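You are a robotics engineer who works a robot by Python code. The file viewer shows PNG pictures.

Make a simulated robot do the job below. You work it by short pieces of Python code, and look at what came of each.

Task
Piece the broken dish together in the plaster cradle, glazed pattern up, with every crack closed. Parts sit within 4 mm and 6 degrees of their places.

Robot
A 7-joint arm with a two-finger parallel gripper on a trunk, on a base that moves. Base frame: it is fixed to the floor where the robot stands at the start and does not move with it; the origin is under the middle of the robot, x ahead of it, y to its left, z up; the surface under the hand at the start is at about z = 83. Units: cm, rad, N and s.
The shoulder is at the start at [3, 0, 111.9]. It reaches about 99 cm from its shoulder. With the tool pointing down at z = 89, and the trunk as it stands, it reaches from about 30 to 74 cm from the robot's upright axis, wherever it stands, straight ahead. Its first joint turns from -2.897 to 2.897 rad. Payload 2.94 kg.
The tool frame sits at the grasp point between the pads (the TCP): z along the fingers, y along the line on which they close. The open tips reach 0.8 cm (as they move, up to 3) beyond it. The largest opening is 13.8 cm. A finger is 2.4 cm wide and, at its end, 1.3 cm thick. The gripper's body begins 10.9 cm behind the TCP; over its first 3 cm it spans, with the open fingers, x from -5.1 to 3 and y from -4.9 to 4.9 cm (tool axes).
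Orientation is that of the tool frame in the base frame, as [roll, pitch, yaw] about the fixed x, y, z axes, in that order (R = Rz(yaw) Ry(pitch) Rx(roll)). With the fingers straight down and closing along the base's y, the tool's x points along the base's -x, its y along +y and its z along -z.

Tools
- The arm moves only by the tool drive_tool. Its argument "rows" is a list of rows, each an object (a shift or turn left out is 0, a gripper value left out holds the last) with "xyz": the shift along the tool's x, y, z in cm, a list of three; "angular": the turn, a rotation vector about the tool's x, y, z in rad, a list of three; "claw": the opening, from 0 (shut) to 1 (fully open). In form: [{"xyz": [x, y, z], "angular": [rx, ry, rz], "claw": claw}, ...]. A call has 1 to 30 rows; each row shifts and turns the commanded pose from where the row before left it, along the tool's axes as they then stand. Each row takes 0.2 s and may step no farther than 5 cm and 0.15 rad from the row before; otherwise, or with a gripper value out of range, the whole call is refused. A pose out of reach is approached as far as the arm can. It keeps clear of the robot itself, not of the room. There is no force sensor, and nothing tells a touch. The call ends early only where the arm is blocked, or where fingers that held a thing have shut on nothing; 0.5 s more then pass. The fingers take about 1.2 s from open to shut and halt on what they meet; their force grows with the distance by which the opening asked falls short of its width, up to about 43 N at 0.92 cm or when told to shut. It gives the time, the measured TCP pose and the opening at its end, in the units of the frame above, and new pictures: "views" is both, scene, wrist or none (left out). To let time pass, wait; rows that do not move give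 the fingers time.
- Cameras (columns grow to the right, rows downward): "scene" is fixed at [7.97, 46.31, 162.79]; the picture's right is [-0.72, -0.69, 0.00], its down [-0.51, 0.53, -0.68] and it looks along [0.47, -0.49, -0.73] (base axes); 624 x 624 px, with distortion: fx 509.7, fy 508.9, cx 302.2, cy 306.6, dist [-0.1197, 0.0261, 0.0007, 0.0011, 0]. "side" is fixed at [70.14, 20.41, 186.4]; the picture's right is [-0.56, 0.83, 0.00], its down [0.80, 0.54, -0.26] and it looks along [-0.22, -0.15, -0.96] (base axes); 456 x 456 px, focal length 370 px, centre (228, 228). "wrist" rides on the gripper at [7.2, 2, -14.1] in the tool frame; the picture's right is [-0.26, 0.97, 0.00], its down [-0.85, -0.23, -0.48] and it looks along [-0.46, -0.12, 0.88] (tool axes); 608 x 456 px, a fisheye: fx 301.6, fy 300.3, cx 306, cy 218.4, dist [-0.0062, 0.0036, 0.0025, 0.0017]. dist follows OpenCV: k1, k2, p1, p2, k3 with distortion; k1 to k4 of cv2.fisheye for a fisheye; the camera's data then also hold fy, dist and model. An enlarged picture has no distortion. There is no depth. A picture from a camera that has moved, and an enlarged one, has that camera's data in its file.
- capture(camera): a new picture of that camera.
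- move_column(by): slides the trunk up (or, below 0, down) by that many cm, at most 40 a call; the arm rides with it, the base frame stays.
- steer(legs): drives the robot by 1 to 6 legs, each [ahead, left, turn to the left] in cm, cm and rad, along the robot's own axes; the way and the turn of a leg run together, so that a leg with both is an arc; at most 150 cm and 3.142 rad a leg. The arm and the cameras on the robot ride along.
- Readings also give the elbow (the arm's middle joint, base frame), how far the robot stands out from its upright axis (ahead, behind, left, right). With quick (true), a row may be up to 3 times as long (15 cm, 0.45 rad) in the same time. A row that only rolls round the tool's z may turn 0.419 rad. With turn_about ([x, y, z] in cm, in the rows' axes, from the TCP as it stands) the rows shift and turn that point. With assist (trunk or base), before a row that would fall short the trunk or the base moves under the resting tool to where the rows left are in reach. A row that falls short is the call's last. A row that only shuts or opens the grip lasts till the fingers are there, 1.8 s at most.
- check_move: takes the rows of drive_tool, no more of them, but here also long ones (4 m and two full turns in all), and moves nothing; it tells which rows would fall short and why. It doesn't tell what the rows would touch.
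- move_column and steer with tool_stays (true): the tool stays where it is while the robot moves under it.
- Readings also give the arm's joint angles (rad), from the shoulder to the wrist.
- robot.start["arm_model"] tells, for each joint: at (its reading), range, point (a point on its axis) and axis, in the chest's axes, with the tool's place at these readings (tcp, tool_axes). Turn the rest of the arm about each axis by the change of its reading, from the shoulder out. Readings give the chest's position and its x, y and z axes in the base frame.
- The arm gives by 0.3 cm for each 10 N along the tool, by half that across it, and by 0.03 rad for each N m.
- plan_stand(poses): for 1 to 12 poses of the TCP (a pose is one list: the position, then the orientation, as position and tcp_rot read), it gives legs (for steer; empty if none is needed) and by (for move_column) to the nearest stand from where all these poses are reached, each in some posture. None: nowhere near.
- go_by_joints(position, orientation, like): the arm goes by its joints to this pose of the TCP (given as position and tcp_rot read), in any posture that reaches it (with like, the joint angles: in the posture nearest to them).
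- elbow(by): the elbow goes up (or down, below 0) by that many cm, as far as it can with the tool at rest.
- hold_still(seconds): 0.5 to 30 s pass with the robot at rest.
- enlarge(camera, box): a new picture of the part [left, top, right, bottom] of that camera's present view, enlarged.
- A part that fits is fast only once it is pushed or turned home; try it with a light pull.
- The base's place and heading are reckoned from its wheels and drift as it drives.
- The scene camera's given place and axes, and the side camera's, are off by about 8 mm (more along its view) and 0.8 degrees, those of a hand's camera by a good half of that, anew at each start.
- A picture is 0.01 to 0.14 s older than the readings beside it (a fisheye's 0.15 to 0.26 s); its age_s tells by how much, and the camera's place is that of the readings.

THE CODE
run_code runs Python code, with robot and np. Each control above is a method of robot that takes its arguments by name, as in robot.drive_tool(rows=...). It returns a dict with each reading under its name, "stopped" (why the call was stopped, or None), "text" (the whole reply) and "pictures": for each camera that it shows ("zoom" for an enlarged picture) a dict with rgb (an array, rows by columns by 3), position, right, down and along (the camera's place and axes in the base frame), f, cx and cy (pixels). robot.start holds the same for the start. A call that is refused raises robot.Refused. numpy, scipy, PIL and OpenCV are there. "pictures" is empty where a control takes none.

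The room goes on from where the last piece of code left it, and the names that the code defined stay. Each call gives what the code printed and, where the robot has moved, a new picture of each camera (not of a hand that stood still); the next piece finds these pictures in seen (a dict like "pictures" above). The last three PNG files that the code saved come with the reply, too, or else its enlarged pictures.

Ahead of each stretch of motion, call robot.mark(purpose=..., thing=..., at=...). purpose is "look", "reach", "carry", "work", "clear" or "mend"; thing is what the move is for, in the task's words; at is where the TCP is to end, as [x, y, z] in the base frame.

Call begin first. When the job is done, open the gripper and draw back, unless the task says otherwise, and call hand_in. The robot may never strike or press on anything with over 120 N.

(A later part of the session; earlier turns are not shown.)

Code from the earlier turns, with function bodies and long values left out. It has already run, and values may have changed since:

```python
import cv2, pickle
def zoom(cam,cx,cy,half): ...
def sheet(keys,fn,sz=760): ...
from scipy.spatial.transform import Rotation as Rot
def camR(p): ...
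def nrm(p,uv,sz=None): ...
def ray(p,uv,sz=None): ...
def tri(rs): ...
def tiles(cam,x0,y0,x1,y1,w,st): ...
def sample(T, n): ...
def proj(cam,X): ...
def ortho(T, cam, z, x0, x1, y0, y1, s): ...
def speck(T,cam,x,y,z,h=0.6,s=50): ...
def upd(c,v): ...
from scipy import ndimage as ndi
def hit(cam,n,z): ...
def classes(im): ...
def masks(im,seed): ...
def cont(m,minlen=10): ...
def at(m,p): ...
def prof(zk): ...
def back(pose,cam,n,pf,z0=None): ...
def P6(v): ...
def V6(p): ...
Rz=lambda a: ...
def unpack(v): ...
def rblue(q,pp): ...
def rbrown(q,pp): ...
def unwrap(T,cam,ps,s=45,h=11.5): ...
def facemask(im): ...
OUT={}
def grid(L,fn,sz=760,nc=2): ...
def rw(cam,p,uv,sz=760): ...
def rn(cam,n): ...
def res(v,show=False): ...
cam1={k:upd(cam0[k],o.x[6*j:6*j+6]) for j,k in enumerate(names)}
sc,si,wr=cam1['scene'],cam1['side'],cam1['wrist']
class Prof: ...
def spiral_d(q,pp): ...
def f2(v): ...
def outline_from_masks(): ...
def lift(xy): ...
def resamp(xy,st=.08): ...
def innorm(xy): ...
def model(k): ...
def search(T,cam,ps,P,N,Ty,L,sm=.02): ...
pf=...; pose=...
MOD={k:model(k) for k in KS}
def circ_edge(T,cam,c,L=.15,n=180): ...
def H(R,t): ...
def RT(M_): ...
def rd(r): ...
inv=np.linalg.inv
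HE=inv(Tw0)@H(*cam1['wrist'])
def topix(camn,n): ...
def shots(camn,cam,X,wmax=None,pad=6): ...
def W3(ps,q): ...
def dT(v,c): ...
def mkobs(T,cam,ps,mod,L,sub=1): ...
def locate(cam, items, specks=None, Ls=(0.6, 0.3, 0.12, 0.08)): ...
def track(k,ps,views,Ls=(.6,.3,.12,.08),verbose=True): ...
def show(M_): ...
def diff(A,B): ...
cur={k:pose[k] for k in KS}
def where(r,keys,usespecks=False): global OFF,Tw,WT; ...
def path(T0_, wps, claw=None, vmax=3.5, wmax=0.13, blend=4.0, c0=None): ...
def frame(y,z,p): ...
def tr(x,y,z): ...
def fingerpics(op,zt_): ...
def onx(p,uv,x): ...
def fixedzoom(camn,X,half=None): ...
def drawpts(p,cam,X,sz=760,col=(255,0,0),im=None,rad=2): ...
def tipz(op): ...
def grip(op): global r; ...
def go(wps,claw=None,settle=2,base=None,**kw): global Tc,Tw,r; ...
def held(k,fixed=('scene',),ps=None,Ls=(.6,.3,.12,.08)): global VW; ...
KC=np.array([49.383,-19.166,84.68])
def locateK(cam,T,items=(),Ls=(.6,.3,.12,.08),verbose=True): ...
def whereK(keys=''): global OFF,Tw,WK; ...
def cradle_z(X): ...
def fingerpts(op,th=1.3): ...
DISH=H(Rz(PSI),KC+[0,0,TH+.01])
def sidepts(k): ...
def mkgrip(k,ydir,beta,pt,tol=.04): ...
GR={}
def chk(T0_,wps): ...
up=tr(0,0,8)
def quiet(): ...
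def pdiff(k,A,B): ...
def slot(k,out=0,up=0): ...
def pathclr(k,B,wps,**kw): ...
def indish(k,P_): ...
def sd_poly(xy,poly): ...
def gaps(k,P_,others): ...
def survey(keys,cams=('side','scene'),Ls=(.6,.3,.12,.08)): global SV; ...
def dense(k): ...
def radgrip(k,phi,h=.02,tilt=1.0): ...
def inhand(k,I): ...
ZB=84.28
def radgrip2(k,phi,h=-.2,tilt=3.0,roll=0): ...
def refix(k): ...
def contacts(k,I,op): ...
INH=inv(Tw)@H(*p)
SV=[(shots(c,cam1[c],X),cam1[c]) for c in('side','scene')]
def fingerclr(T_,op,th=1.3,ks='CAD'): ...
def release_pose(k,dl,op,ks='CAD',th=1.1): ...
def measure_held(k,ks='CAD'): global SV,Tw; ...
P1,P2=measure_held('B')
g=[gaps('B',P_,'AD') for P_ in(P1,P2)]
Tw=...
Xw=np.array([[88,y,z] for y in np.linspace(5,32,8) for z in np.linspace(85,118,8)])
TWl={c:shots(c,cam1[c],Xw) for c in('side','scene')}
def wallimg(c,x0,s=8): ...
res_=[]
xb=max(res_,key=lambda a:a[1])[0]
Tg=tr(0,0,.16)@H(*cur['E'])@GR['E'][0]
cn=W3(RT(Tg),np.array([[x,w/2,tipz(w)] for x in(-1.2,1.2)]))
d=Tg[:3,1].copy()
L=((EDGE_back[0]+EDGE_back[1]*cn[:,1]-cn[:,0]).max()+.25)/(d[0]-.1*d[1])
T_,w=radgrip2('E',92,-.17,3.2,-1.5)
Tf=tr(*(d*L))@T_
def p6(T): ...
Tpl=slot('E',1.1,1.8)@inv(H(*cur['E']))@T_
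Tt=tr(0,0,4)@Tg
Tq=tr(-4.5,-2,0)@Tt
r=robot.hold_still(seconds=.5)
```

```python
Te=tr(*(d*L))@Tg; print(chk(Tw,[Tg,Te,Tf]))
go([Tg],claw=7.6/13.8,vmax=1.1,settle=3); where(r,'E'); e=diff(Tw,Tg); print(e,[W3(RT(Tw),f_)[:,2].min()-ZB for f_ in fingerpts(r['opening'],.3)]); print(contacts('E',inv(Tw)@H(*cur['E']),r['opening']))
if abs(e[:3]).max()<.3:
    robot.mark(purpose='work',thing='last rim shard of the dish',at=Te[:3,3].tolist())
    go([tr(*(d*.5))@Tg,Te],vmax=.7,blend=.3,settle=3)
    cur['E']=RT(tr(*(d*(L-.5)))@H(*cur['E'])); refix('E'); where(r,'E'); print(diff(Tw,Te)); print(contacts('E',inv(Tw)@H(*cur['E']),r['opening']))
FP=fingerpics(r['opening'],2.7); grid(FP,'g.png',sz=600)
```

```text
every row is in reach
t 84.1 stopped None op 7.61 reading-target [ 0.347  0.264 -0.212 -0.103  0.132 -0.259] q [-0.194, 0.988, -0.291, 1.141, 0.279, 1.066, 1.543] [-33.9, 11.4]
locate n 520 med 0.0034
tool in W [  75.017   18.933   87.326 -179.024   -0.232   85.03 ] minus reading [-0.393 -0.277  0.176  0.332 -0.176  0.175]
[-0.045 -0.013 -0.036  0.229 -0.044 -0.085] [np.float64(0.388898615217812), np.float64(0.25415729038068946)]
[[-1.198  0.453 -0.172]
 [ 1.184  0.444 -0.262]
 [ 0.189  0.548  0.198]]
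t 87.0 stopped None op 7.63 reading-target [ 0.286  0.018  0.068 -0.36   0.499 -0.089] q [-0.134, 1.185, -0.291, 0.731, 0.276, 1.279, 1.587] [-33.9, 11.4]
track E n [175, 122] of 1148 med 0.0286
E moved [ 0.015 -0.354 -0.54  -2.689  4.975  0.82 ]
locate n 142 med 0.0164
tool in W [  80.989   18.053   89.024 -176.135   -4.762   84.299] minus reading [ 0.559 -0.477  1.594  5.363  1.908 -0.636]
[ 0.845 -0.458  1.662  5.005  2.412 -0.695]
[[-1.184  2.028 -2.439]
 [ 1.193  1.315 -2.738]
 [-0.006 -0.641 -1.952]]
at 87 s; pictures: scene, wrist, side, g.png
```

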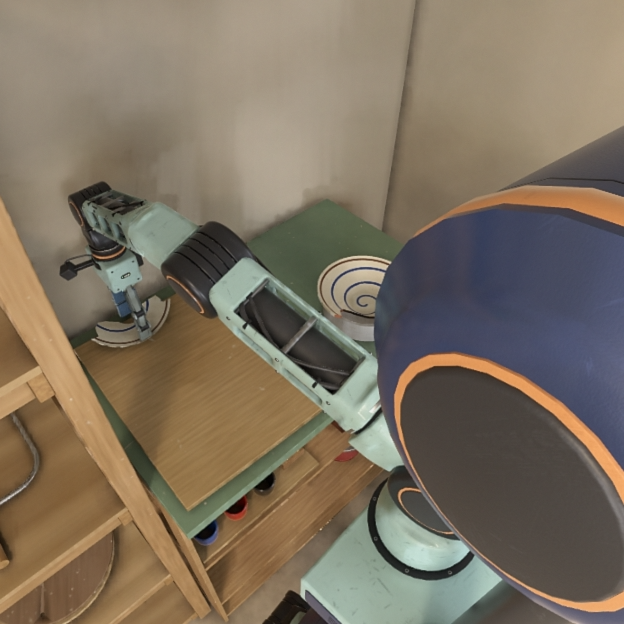

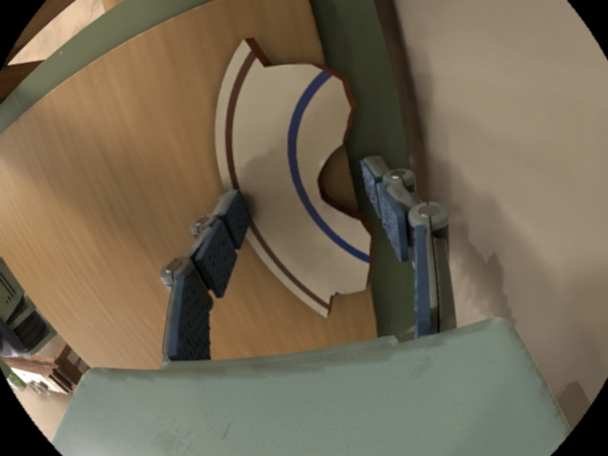

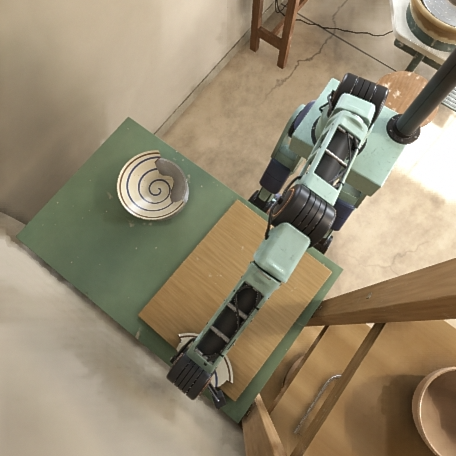

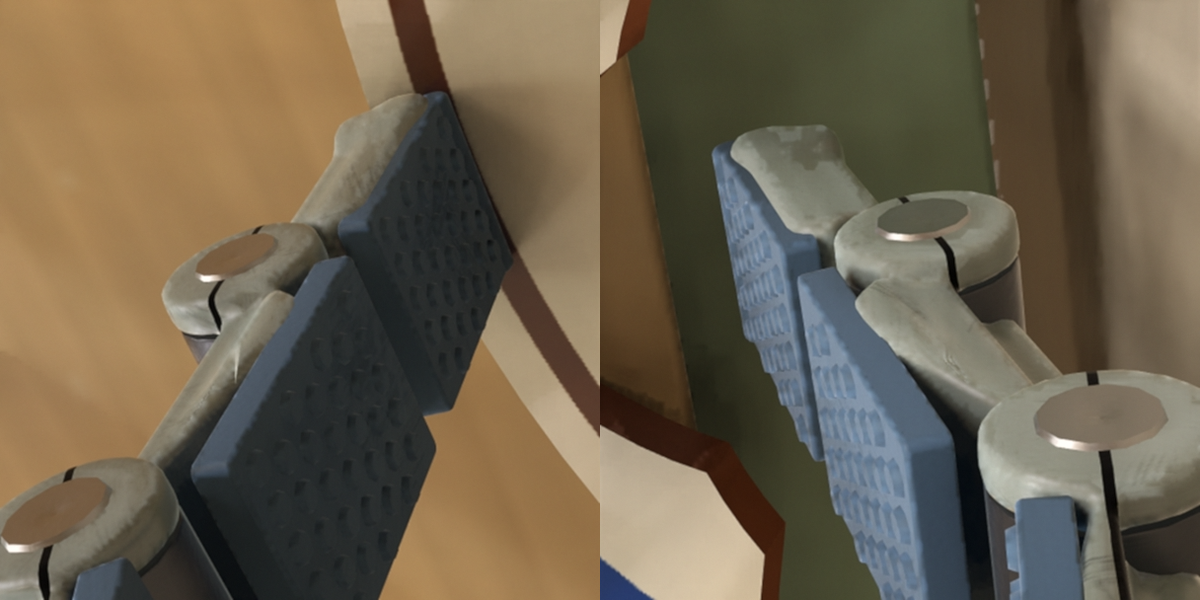

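```python
OFF=tr(-.39,-.28,.17); Tw=OFF@rd(r)
p0=RT(tr(*(d*(L-1.7)))@H(*pose['E'])); X=W3(p0,OUT['E']); V=[(shots(c,cam1[c],X,pad=12),cam1[c]) for c in('scene','side')]
p=track('E',p0,V,Ls=(.9,.6,.3,.12,.08)); print(pdiff('E',H(*p),H(*p0))); cur['E']=p
where(r,'E'); print(diff(Tw,Te),[W3(RT(Tw),f_)[:,2].min()-ZB for f_ in fingerpts(r['opening'],.3)]); print(contacts('E',inv(Tw)@H(*cur['E']),r['opening']))
grid([drawpts(v[0][0],v[1],W3(p,OUT['E'][::4]),rad=1) for v in V],'f.png')
```

```text
track E n [840, 489] of 1148 med 0.0044
[ 0.007 -0.151  0.002  0.686 -0.178 -0.924]
locate n 506 med 0.0032
tool in W [  80.052   18.419   87.628 -178.706    0.17    85.154] minus reading [-0.378 -0.111  0.198  0.215 -0.191  0.128]
[-0.092 -0.092  0.266 -0.145  0.307  0.039] [np.float64(0.7170742322462047), np.float64(0.5379978643317287)]
[[-1.187  2.17  -0.53 ]
 [ 1.185  2.005 -0.552]
 [ 0.234 -1.06  -0.169]]
at 87 s; pictures: f.png
```

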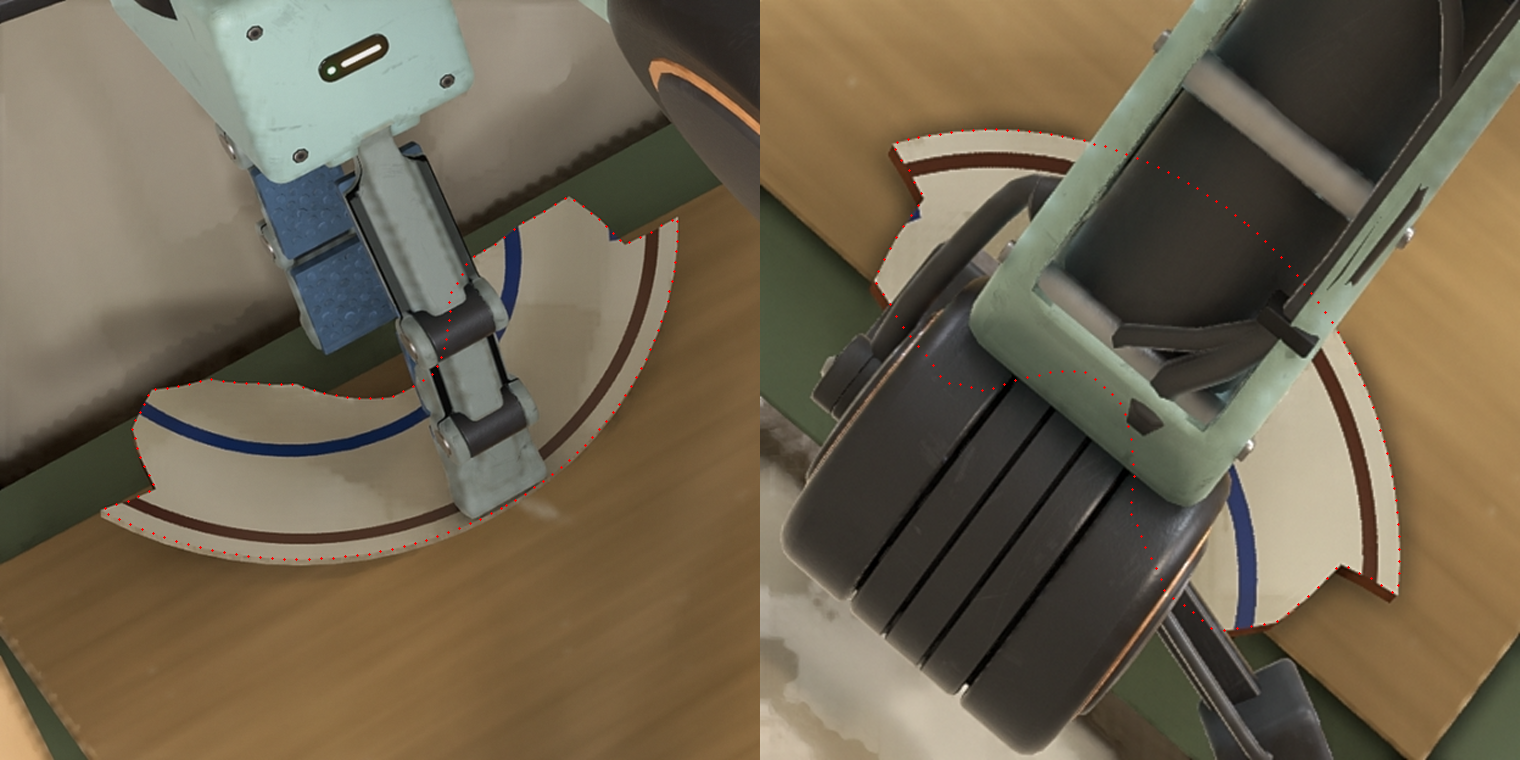

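```python
T_,w=radgrip2('E',91,.12,0.0,0); op=r['opening']
Tb=tr(0,0,-(tipz(w)-tipz(op)))@tr(*(d*.2))@T_; print(diff(Tb,Tw))
cn=W3(RT(T_),np.array([[x,6.63/2,tipz(w)] for x in(-1.2,1.2)])); L2=((EDGE_back[0]+EDGE_back[1]*cn[:,1]-cn[:,0]).max()+.3)/(d[0]-.1*d[1]); print(L2)
Te=tr(*(d*(L2-.2)))@Tb
robot.mark(purpose='mend',thing='last rim shard of the dish',at=Te[:3,3].tolist())
a=Tb.copy(); a[2,3]=Tw[2,3]+.25
go([tr(-.3,0,.25)@Tw,a,tr(0,0,.12)@Tb],vmax=.7,blend=.3,settle=3); refix('E'); where(r,'E'); e=diff(Tw,Tb); c=contacts('E',inv(Tw)@H(*cur['E']),op); print(e,c)
if c[2,1]>.05:
    go([tr(*(d*.2))@Tb,tr(0,0,-.06)@Te],vmax=.6,blend=.2,settle=3)
    cur['E']=RT(tr(*(d*(L2-.5)))@H(*cur['E'])); refix('E'); where(r,'E'); print(diff(Tw,Te),[W3(RT(Tw),f_)[:,2].min()-ZB for f_ in fingerpts(op,.3)]); print(contacts('E',inv(Tw)@H(*cur['E']),op))
quiet()
```

```text
notch [-1.187 -0.212 -0.003]
 notch [ 1.196 -0.229 -0.042]
 rim [ 0.187 -6.775 -0.455]
E w 6.56297203856168 [ 78.395  18.543  87.25  180.      0.     84.191] com [0.398 1.118 1.926] tips over board [np.float64(0.12000000000000455), np.float64(0.12000000000000455)]
[-1.457  0.107 -0.514  0.049 -1.304 -0.961]
1.7155902302547537
t 88.7 stopped None op 7.67 reading-target [ 0.405  0.174  0.056 -0.378  0.246 -0.081] q [-0.162, 1.1, -0.295, 0.915, 0.279, 1.166, 1.58] [-33.9, 11.4]
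track E n [839, 391] of 1148 med 0.0048
E moved [-0.029 -0.007  0.01  -0.225 -0.012 -0.599]
locate n 513 med 0.0034
tool in W [  78.598   18.538   87.402 -179.875    0.163   84.309] minus reading [-0.402 -0.162  0.112  0.229 -0.105  0.199]
[ 0.004  0.012  0.288 -0.149  0.14   0.118] [[-1.193  0.79  -0.314]
 [ 1.194  0.65  -0.351]
 [ 0.217  0.309  0.168]]
t 90.4 stopped None op 7.73 reading-target [ 0.296  0.303 -0.064 -0.196  0.342 -0.024] q [-0.143, 1.164, -0.291, 0.791, 0.283, 1.222, 1.592] [-33.9, 11.4]
track E n [850, 389] of 1148 med 0.0041
E moved [ 0.522  0.032  0.015  0.449 -0.    -0.135]
locate n 508 med 0.0033
tool in W [  79.962   18.517   87.052 -179.692   -0.059   84.345] minus reading [-0.438 -0.183  0.062  0.286 -0.042  0.178]
[-0.142  0.12  -0.062  0.089  0.3    0.155] [np.float64(0.07707407991171067), np.float64(0.03449772210862534)]
[[-1.197  0.43   0.051]
 [ 1.191  0.256  0.028]
 [ 0.215  0.686  0.525]]
at 90 s; pictures: scene, wrist, side, q.png
```

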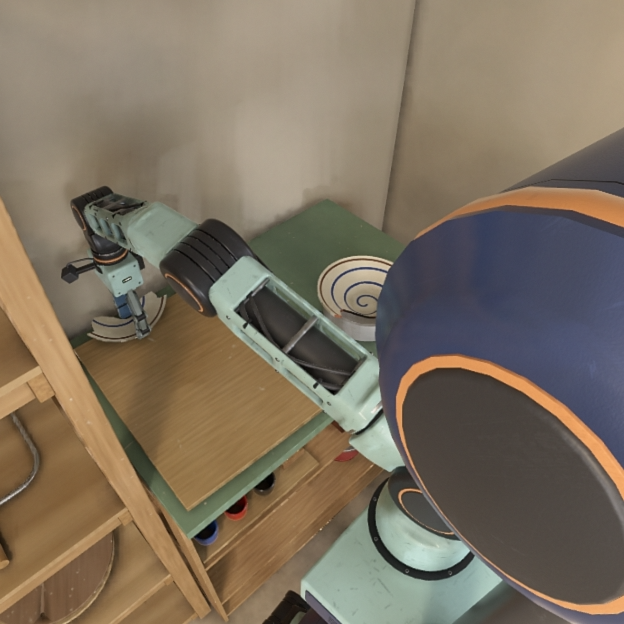

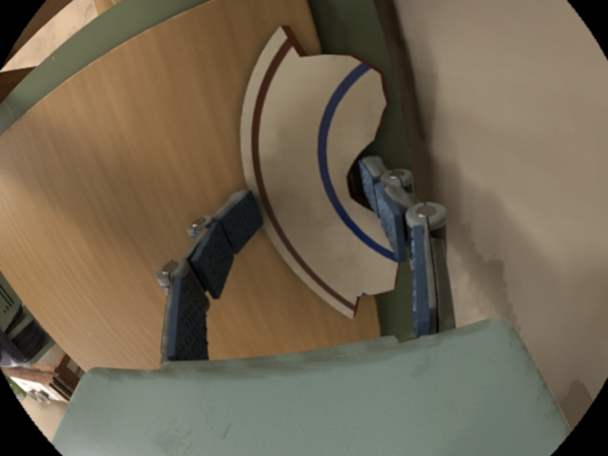

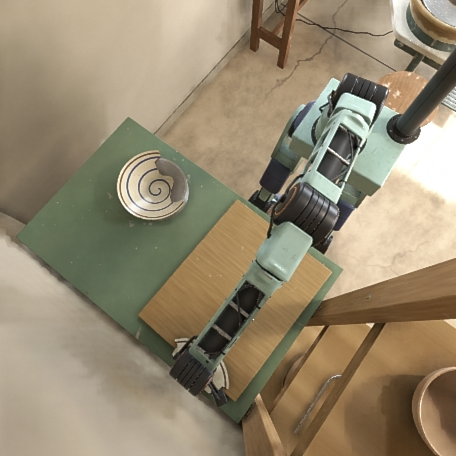

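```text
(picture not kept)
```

```python
FP0=fingerpics(r['opening'],2.7)
T_,w=radgrip2('E',91.5,-.15,3.2,-1.0)
Tg=tr(*(d*.1))@T_
cn=W3(RT(Tg),np.array([[x,w/2,tipz(w)] for x in(-1.2,1.2)])); edge=cn[:,0]-EDGE_back[0]-EDGE_back[1]*cn[:,1]; print('beyond edge',edge,diff(Tg,Tw))
if edge.min()>.15:
    robot.mark(purpose='reach',thing='last rim shard of the dish',at=Tg[:3,3].tolist())
    go([tr(0,0,.08)@Tg],vmax=.5,settle=3); refix('E'); where(r,'E'); print(diff(Tw,Tg),[W3(RT(Tw),f_)[:,2].min()-ZB for f_ in fingerpts(r['opening'],.3)]); print(contacts('E',inv(Tw)@H(*cur['E']),w))
FP=fingerpics(r['opening'],2.7); grid(FP0+FP,'g.png',sz=600)
```

```text
notch [-1.199 -0.188 -0.216]
 notch [ 1.184 -0.18  -0.212]
 rim [ 0.252 -6.807 -0.369]
E w 6.626855980935108 [  80.263   18.469   87.169 -176.8      0.998   83.941] com [0.415 1.055 1.758] tips over board [np.float64(0.21500543522027726), np.float64(-0.22748359549957797)]
beyond edge [0.38  0.395] [ 0.4   -0.057  0.117 -0.757  2.986 -0.428]
t 91.7 stopped None op 7.64 reading-target [ 0.487  0.19  -0.189 -0.015 -0.359 -0.569] q [-0.12, 1.253, -0.297, 0.604, 0.278, 1.36, 1.634] [-33.9, 11.4]
track E n [859, 464] of 1148 med 0.0041
E moved [ 0.072  0.01   0.01  -0.566  0.168 -0.175]
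locate n 504 med 0.0032
tool in W [  80.475   18.467   87.214 -177.222    0.777   83.587] minus reading [-0.375 -0.183  0.154  0.189 -0.086  0.222]
[ 0.112  0.006  0.045  0.174 -0.444 -0.347] [np.float64(0.39327804831938806), np.float64(0.008552862785791149)]
[[-1.185  0.19   0.161]
 [ 1.199  0.142  0.133]
 [ 0.219 -0.161  0.36 ]]
at 92 s; pictures: scene, wrist, side, g.png
```

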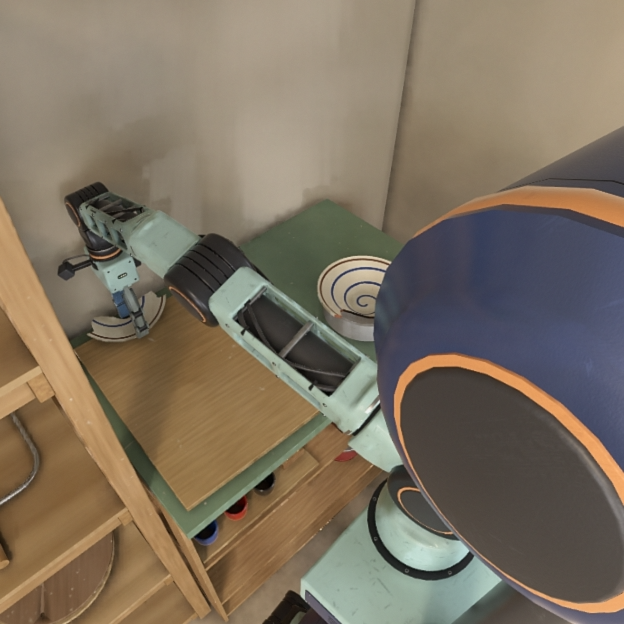

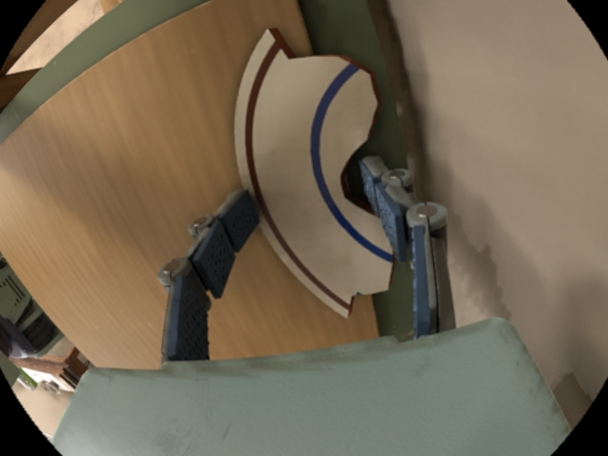

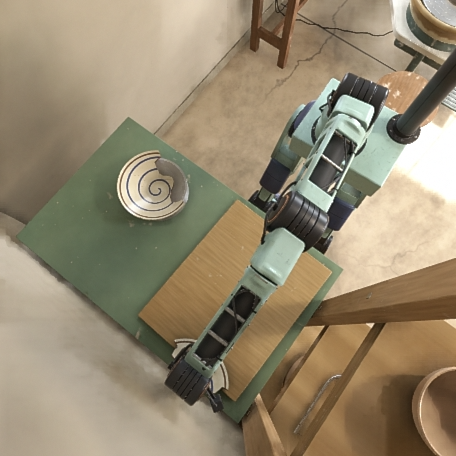

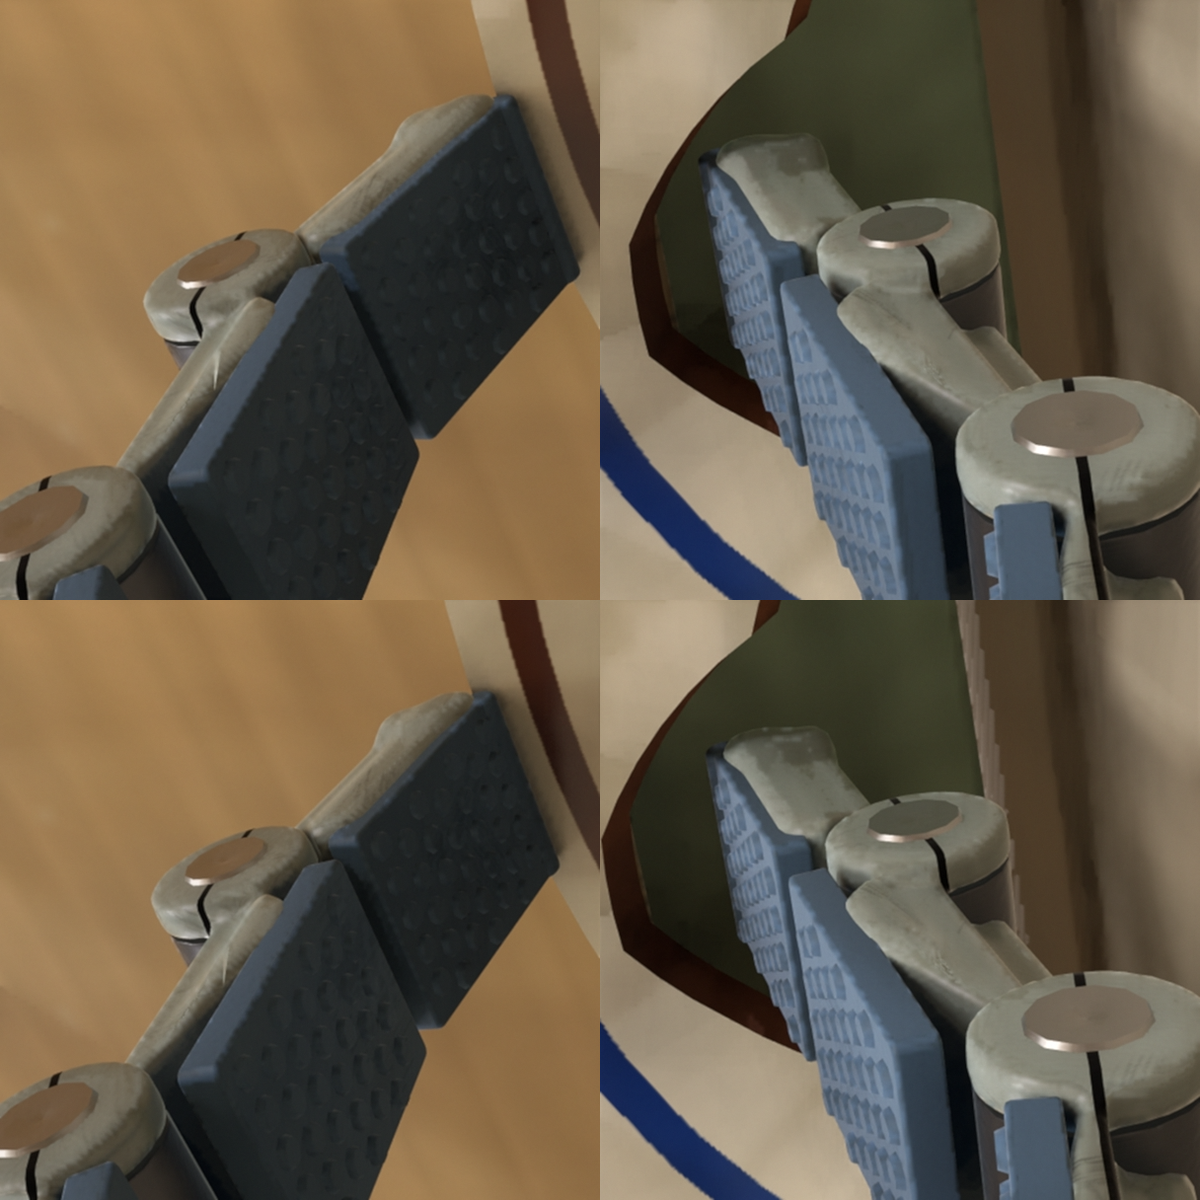

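```python
s_=760/600
for uv,x in(((490,92),1.2),((560,272),-1.18)):
    q=onx(FP[0],np.array(uv)*s_,x); X=W3(RT(Tw),q); qq=W3(RT(inv(H(*cur['E']))),X); print(q,X[2]-ZB,np.hypot(*qq[:2]),qq[2]-pf(np.hypot(*qq[:2])))
print(onx(FP[0],np.array((227,260))*s_,1.333),onx(FP[1],np.array((313,219))*s_,1.333))
a=fixedzoom('scene',Tw[:3,3]); grid([a],'g.png',sz=900,nc=1)
```

```text
[ 1.2   -3.177  2.263] 0.8109879728883556 10.088911528501258 0.1934597774159812
[-1.18  -3.131  2.125] 0.9789023884816714 10.023972855242071 0.36362932116667235
[ 1.333 -5.234 -0.98 ] [ 1.333  5.102 -0.943]
at 92 s; pictures: g.png
```

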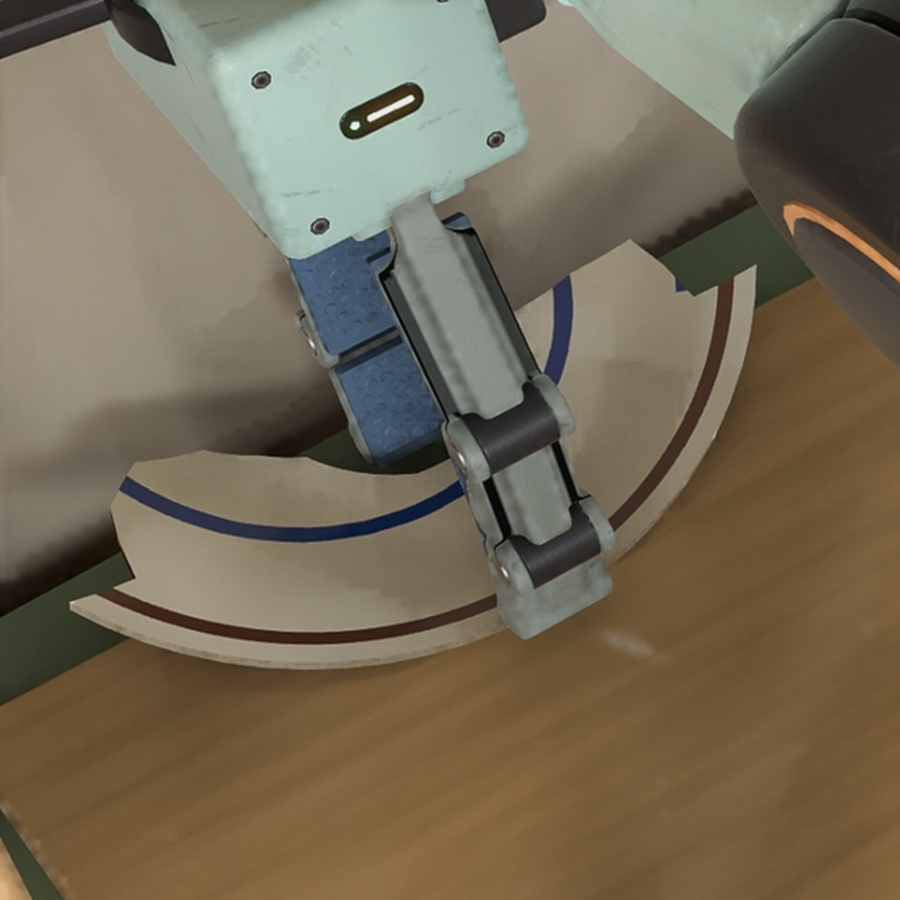

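```python
T_,w=radgrip2('E',91.5,-.22,3.2,-1.0); Tg=T_
robot.mark(purpose='mend',thing='last rim shard of the dish',at=Tg[:3,3].tolist())
a=tr(0,0,.5)@Tg
rows=path(Tw,[a],claw=8.0/13.8)+[{}]+path(a,[Tg],vmax=.3)+[{}]*3
r=robot.drive_tool(rows=rows); print(r['stopped'],r['opening'])
refix('E'); where(r,'E'); print(diff(Tw,Tg),[W3(RT(Tw),f_)[:,2].min()-ZB for f_ in fingerpts(w,.3)]); print(contacts('E',inv(Tw)@H(*cur['E']),w))
cn=W3(RT(Tw),np.array([[x,w/2,tipz(w)] for x in(-1.2,1.2)])); print('beyond edge',cn[:,0]-EDGE_back[0]-EDGE_back[1]*cn[:,1])
FP=fingerpics(r['opening'],2.7); grid(FP,'g.png',sz=600)
```

```text
notch [-1.185 -0.194 -0.308]
 notch [ 1.197 -0.185 -0.279]
 rim [ 0.27  -6.812 -0.458]
E w 6.62704051103351 [  80.324   18.45    87.1   -176.8      0.998   83.766] com [0.439 1.056 1.678] tips over board [np.float64(0.14563241825149476), np.float64(-0.29686691321617786)]
None 7.98
track E n [871, 469] of 1148 med 0.0043
E moved [ 0.005  0.012 -0.004 -0.402  0.158 -0.001]
locate n 537 med 0.0033
tool in W [  80.52    18.425   86.859 -176.962    1.221   84.037] minus reading [-0.49  -0.245  0.219  0.207 -0.054  0.099]
[ 0.196 -0.026 -0.241 -0.239 -0.137  0.274] [np.float64(-0.10951826231925565), np.float64(-0.47661403588311657)]
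[[-1.189  0.23   0.527]
 [ 1.193  0.211  0.491]
 [ 0.299 -0.214  0.705]]
beyond edge [0.551 0.562]
at 94 s; pictures: scene, wrist, side, g.png
```

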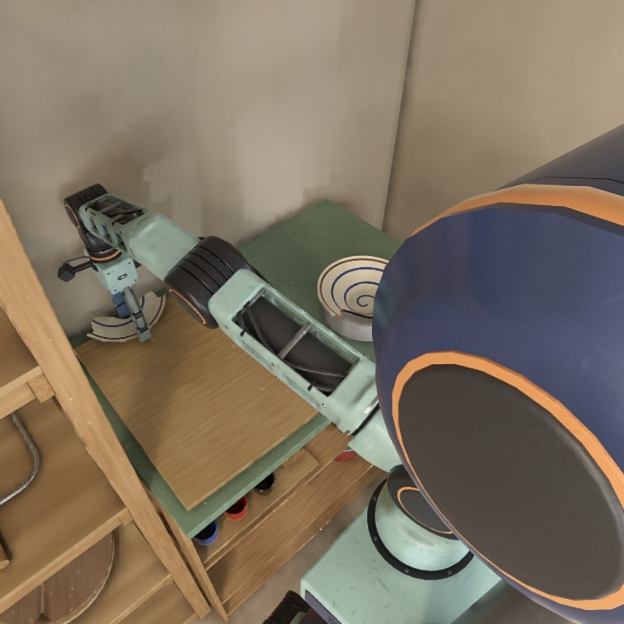

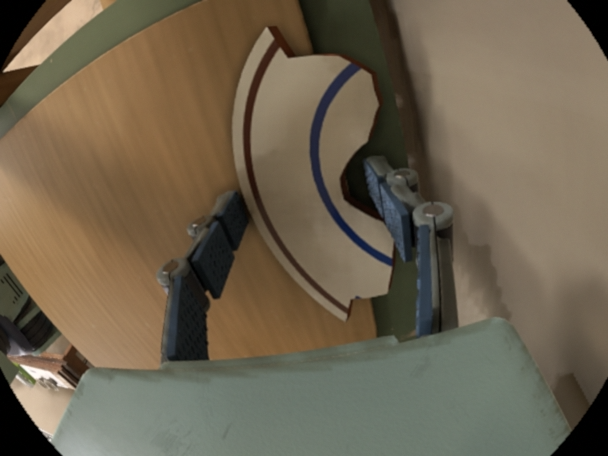

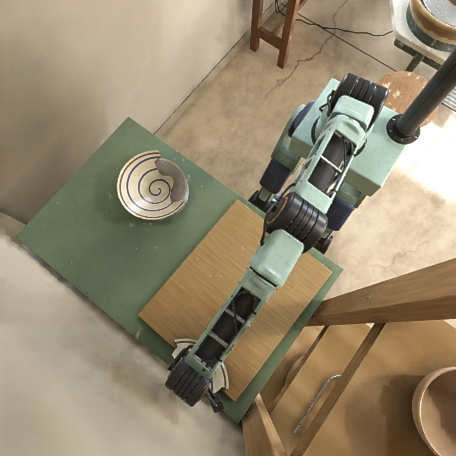

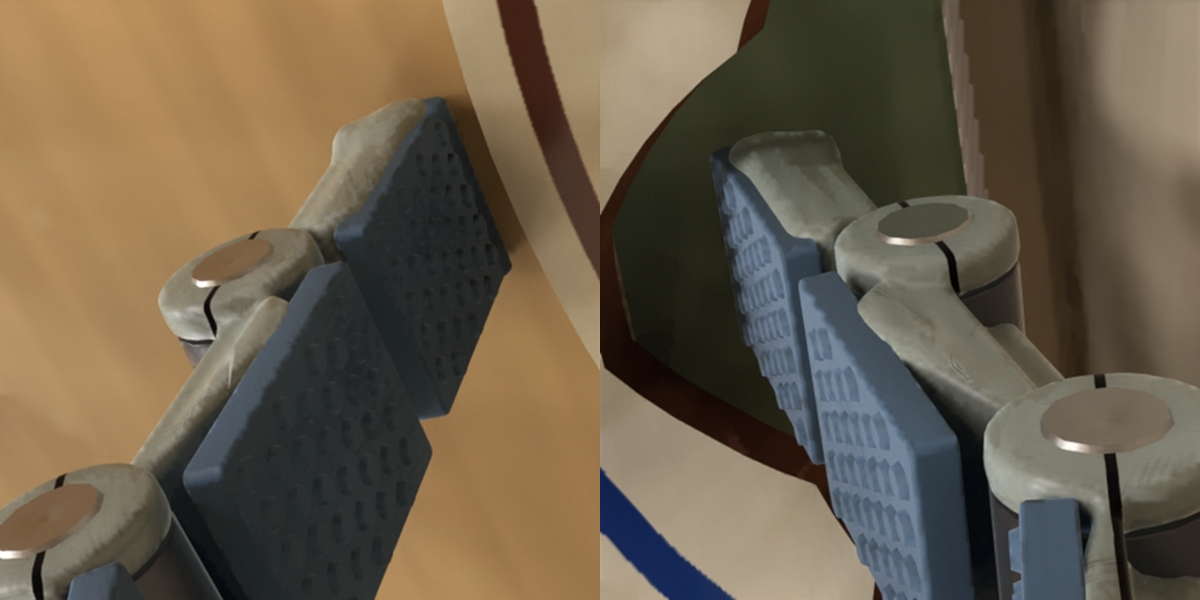

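```python
robot.mark(purpose='reach',thing='last rim shard of the dish',at=Tg[:3,3].tolist())
go([tr(0,0,.24)@Tw],settle=3); where(r,'E'); c=contacts('E',inv(Tw)@H(*cur['E']),w); print(c)
if .2<c[:2,2].min()<.4 and c[2,2]<.58:
    I0=inv(Tw)@H(*cur['E']); grip(w-.42); I1=inhand('E',I0); c=contacts('E',I1,r['opening']); print('closed',pdiff('E',I1,I0),c)
    if c[:2,2].min()>.15:
        robot.mark(purpose='carry',thing='last rim shard of the dish',at=(slot('E',1.1,1.8)@inv(I1))[:3,3].tolist())
        go([tr(0,0,1.0)@Tw],vmax=.6)
        I2=inhand('E',I1); print('on lifting',pdiff('E',I2,I1)); print(contacts('E',I2,r['opening']))
FP=fingerpics(r['opening'],2.7); grid(FP,'g.png',sz=600)
```

```text
t 94.9 stopped None op 7.98 reading-target [ 0.25   0.275 -0.039 -0.276 -0.054 -0.211] q [-0.126, 1.255, -0.298, 0.604, 0.271, 1.361, 1.63] [-33.9, 11.4]
locate n 535 med 0.0032
tool in W [  80.399   18.488   87.037 -176.981    1.245   84.06 ] minus reading [-0.371 -0.212 -0.023  0.25   0.036  0.235]
[[-1.187  0.131  0.345]
 [ 1.196  0.04   0.326]
 [ 0.255 -0.079  0.535]]
grip 96.1 None 6.66
track E n [1001] of 1148 med 0.0033
closed [ 0.014  0.07   0.031 -0.013 -0.005 -0.192] [[-1.199  0.049  0.317]
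 [ 1.184  0.012  0.287]
 [ 0.254  0.008  0.5  ]]
t 97.6 stopped None op 6.66 reading-target [ 0.441 -0.028  0.023 -0.25  -0.036 -0.235] q [-0.122, 1.246, -0.3, 0.59, 0.269, 1.384, 1.63] [-33.9, 11.4]
track E n [996] of 1148 med 0.0033
on lifting [-0.002  0.001  0.002  0.014  0.001  0.001]
[[-1.184  0.06   0.311]
 [ 1.199 -0.     0.287]
 [ 0.252  0.009  0.499]]
at 98 s; pictures: scene, wrist, side, g.png
```

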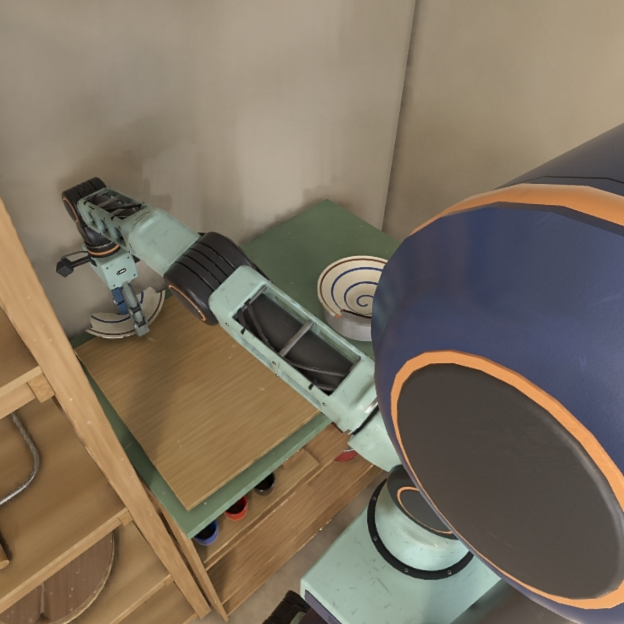

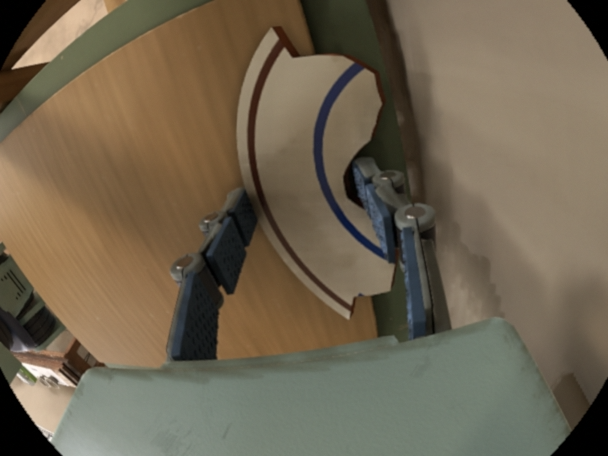

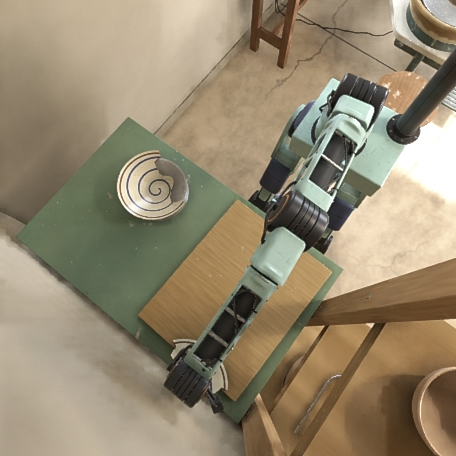

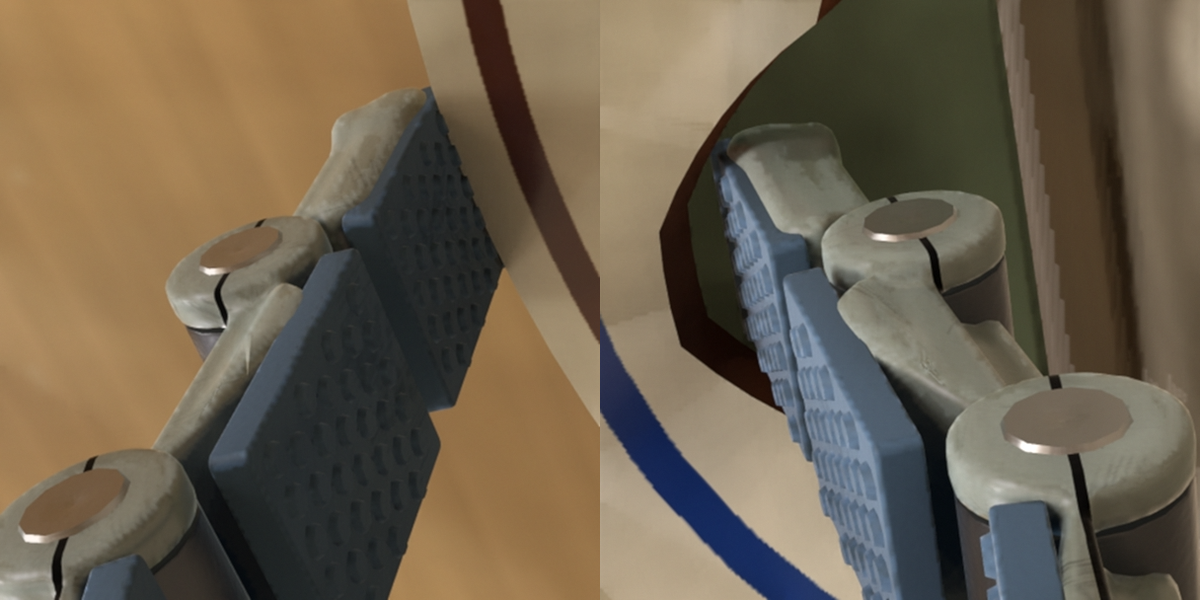

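```python
INH=I2
Tp=slot('E',1.15,3.3)@inv(INH); wps=[tr(-8,-3,8)@Tw,tr(1.5,4.5,4)@Tp,Tp]; c=pathclr('E',Tw,wps,vmax=2.8); ck=chk(Tw,wps); print(c,ck)
if c[3:-3].min()>1.5 and ck.startswith('every'):
    robot.mark(purpose='carry',thing='last rim shard of the dish',at=(slot('E',1.15,1.8)@inv(INH))[:3,3].tolist())
    go(wps,vmax=2.8,settle=3)
    OFF=tr(-.3,.05,.1); whereK()
    p=track('E',RT(Tw@INH),[(WK,RT(Tw@HE))],Ls=(.3,.12,.08)); print('slip',pdiff('E',H(*p),Tw@INH),'in dish',indish('E',H(*p)))
quiet()
```

```text
[1.2 1.7 2.6 3.8 5.3 7.1 8.5 9.  8.9 8.9 8.9 8.9 8.9 8.8 8.8 8.7 4.5 3.2 2.9 3.2 2.6 3.2 3.1 2.7 2.4 2.1 1.9] every row is in reach
t 103.7 stopped None op 6.66 reading-target [ 0.207  0.218 -0.007 -0.407 -0.012 -0.156] q [0.415, 0.881, -0.503, 1.386, 0.169, 1.511, 1.161] [-33.9, 11.4]
locateK specks 1 circle 0 n 30 med 0.0 speck res [ 0. -0.]
tool in W [  43.042  -15.376   93.263 -146.391    1.261   60.791] minus reading [ 0.092  0.084  0.023 -0.    -0.    -0.   ] act-cmd [ 0.325  0.149  0.459 -0.648  0.539  0.192]
track E n [880] of 1148 med 0.0036
slip [ 0.003 -0.001 -0.001  0.005  0.02   0.019] in dish [ 0.385  1.041  3.315 -0.202  0.347 -0.137]
at 104 s; pictures: scene, wrist, side, q.png
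```

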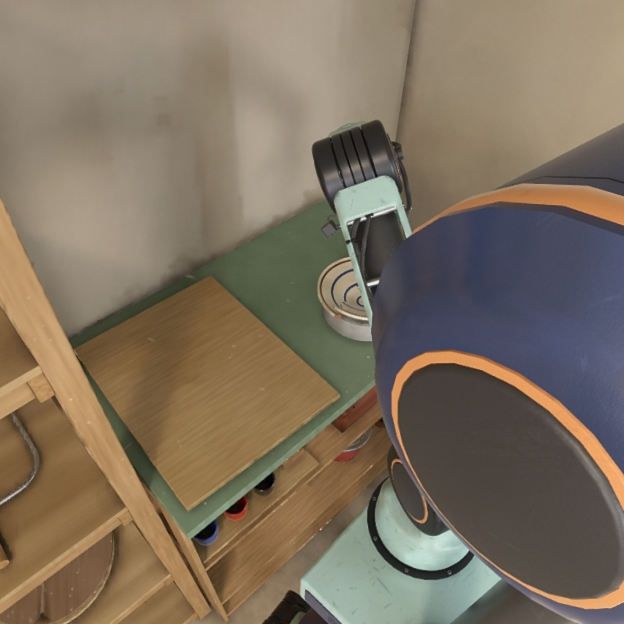

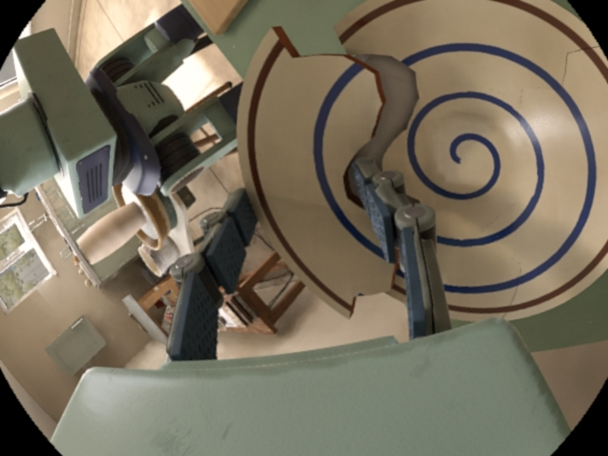

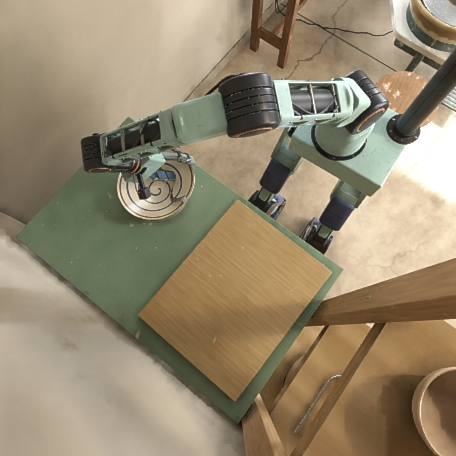

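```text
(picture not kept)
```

```python
INH=inv(Tw)@H(*p); SV0=SV
cam=RT(tr(-.3,.05,.1)@rd(r)@HE)
cam=locate(cam,[(WK,cur[k],MOD[k]) for k in 'CBD'],Ls=(.6,.3,.12,.06)); Tw=H(*cam)@inv(HE); print(diff(Tw,rd(r)),indish('E',Tw@INH))
cur['A']=RT(DISH@tr(.05,0,-.05))
for k in 'CABD':
    cur[k]=track(k,cur[k],SV0+[(WK,cam)],Ls=(.15,.08,.06)); print(k,indish(k,H(*cur[k])))
cam=locate(cam,[(WK,cur[k],MOD[k]) for k in 'CABD'],Ls=(.1,.06)); Tw=H(*cam)@inv(HE); print(indish('E',Tw@INH))
for dl in(1.0,1.2,1.35): release_pose('E',dl,6.66)
a=fixedzoom('side',KC+[0,0,4]); im=drawpts(a,si,W3(RT(Tw@INH),OUT['E'][::3]),rad=1)
im2=None
for k in 'AD': im2=drawpts(SV0[0][0][0],si,W3(cur[k],OUT[k][::3]),rad=1,im=im2)
grid([im,im2],'f.png')
```

```text
locate n 955 med 0.005
[ 0.038  0.12   0.108  0.188 -0.222  0.023] [ 0.395  1.105  3.401 -0.294  0.071 -0.115]
track C n [501, 246, 507] of 770 med 0.006
C [-0.002  0.012 -0.005  0.04  -0.125  0.187]
track A n [497, 0, 297] of 664 med 0.0052
A [ 0.059  0.021 -0.034 -0.115 -0.446 -0.143]
track B n [822, 843, 820] of 1193 med 0.0052
B [ 0.015  0.063 -0.039  0.301 -0.001  0.068]
track D n [583, 244, 589] of 765 med 0.0056
D [-0.035  0.092 -0.045  0.155 -0.033  0.565]
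locate n 1106 med 0.005
[ 0.389  1.103  3.404 -0.283  0.058 -0.074]
1.0 lat 0.02 [-0.037  0.999  1.709  0.     0.     0.   ] {'cradle': np.float64(1.114), 'C': (0.54, 0.81, 1.03), 'A': (0.09, 0.73, 1.07), 'D': (0.08, 0.66, 1.01)}
1.2 lat 0.01 [-0.031  1.2    1.748  0.     0.     0.   ] {'cradle': np.float64(1.033), 'C': (0.66, 0.97, 1.23), 'A': (0.12, 0.88, 1.27), 'D': (0.12, 0.8, 1.21)}
1.35 lat 0.01 [-0.034  1.35   1.836  0.     0.     0.   ] {'cradle': np.float64(1.031), 'C': (0.75, 1.09, 1.38), 'A': (0.16, 0.99, 1.42), 'D': (0.16, 0.91, 1.36)}
at 104 s; pictures: f.png
```

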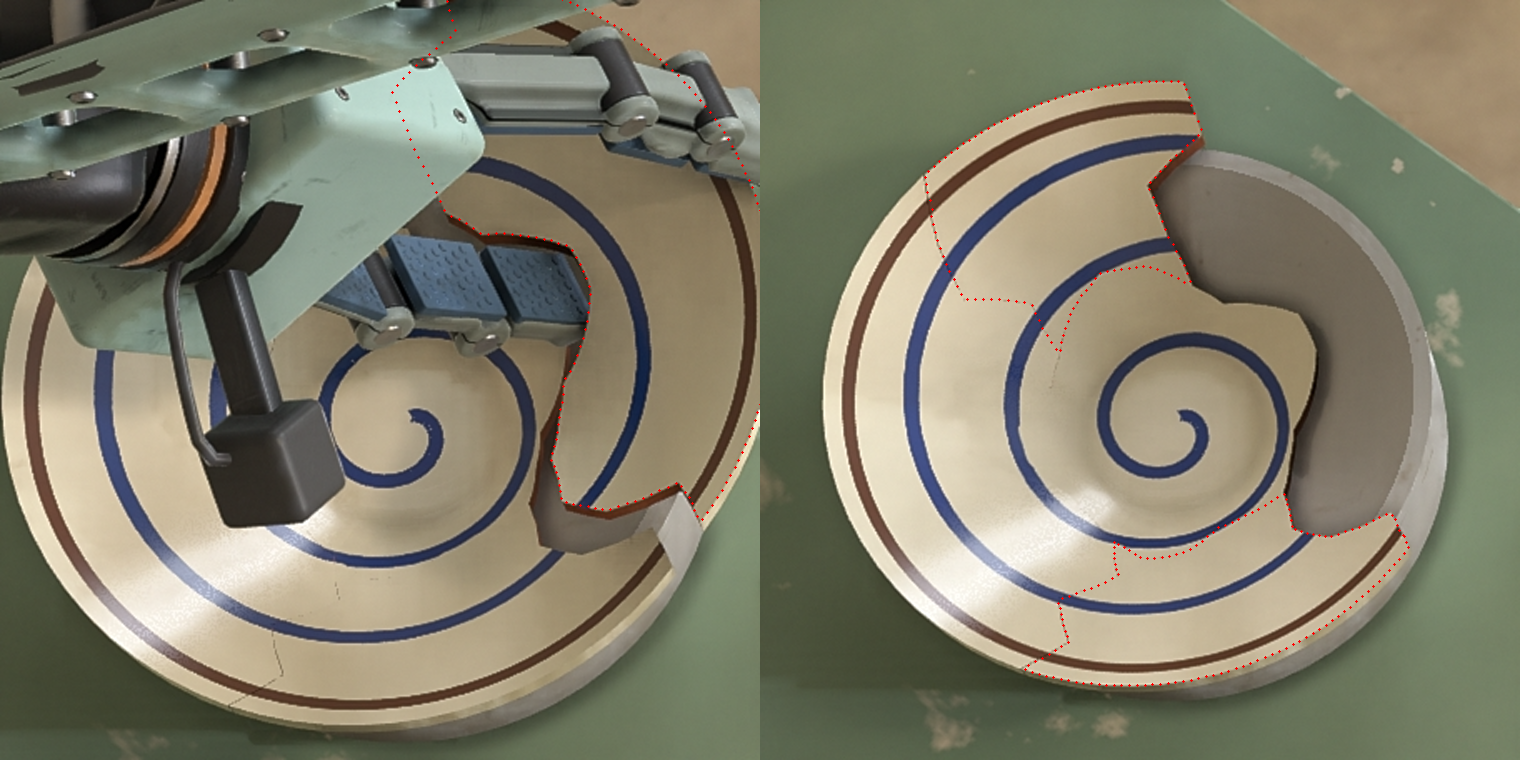

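```python
PR=release_pose('E',1.28,6.66)
def measE():
    global Tw
    cam=RT(Tw@HE); T_=shots('wrist',cam,np.vstack([W3(cur[o_],OUT[o_]) for o_ in 'CABD'])); cam=locate(cam,[(T_,cur[o_],MOD[o_]) for o_ in 'CABD'],Ls=(.5,.25,.12,.06)); Tw=H(*cam)@inv(HE); P_=Tw@INH
    g=gaps('E',P_,'CAD'); print(indish('E',P_),g,'finger',round(fingerclr(Tw,r['opening'],1.1),3))
    P1=H(*track('E',RT(P_),[(shots(c,cam1[c],W3(RT(P_),OUT['E'])),cam1[c]) for c in('side','scene')],Ls=(.12,.06))); print('fixed',indish('E',P1),gaps('E',P1,'AD'))
    return P_,g
go([tr(0,0,.1)@PR@inv(INH)],vmax=.6,settle=4)
P_,g=measE(); quiet()
```

```text
1.28 lat 0.0 [-0.022  1.28   1.794  0.     0.     0.   ] {'cradle': np.float64(1.031), 'C': (0.7, 1.03, 1.31), 'A': (0.15, 0.95, 1.35), 'D': (0.14, 0.85, 1.29)}
t 105.6 stopped None op 6.66 reading-target [ 0.153 -0.109 -0.091 -0.023  0.452 -0.147] q [0.428, 0.913, -0.497, 1.382, 0.175, 1.494, 1.154] [-33.9, 11.4]
locate n 908 med 0.0049
[ 0.008  1.238  1.886  0.025 -0.039 -0.092] {'cradle': np.float64(1.147), 'C': (0.66, 1.0, 1.27), 'A': (0.17, 0.93, 1.33), 'D': (0.1, 0.81, 1.24)} finger 0.535
track E n [561, 95] of 1148 med 0.0066
fixed [ 0.     1.205  1.842  0.205 -0.063 -0.05 ] {'cradle': np.float64(1.116), 'A': (0.16, 0.91, 1.29), 'D': (0.1, 0.79, 1.21)}
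at 106 s; pictures: scene, wrist, side, q.png
```

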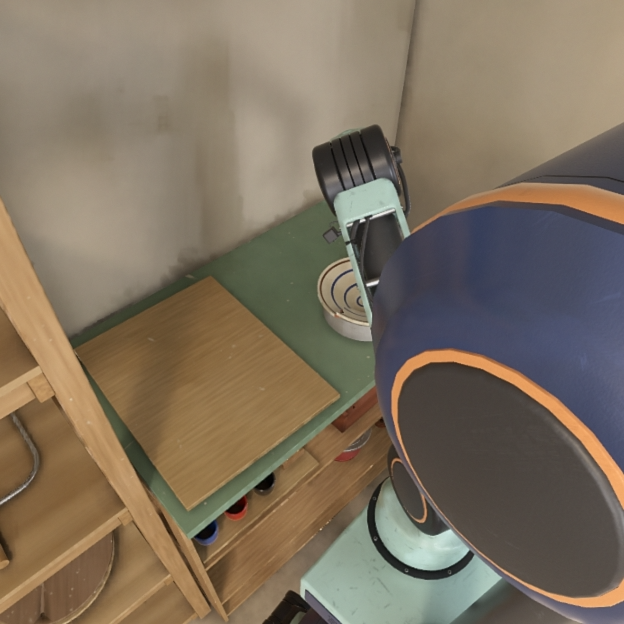

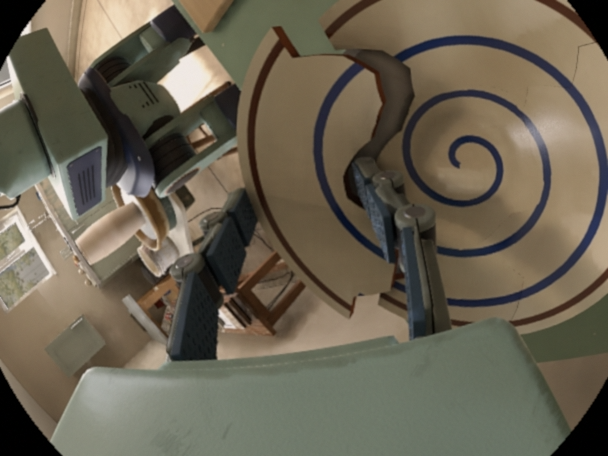

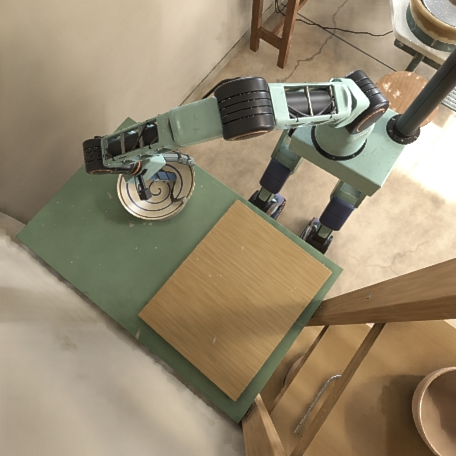

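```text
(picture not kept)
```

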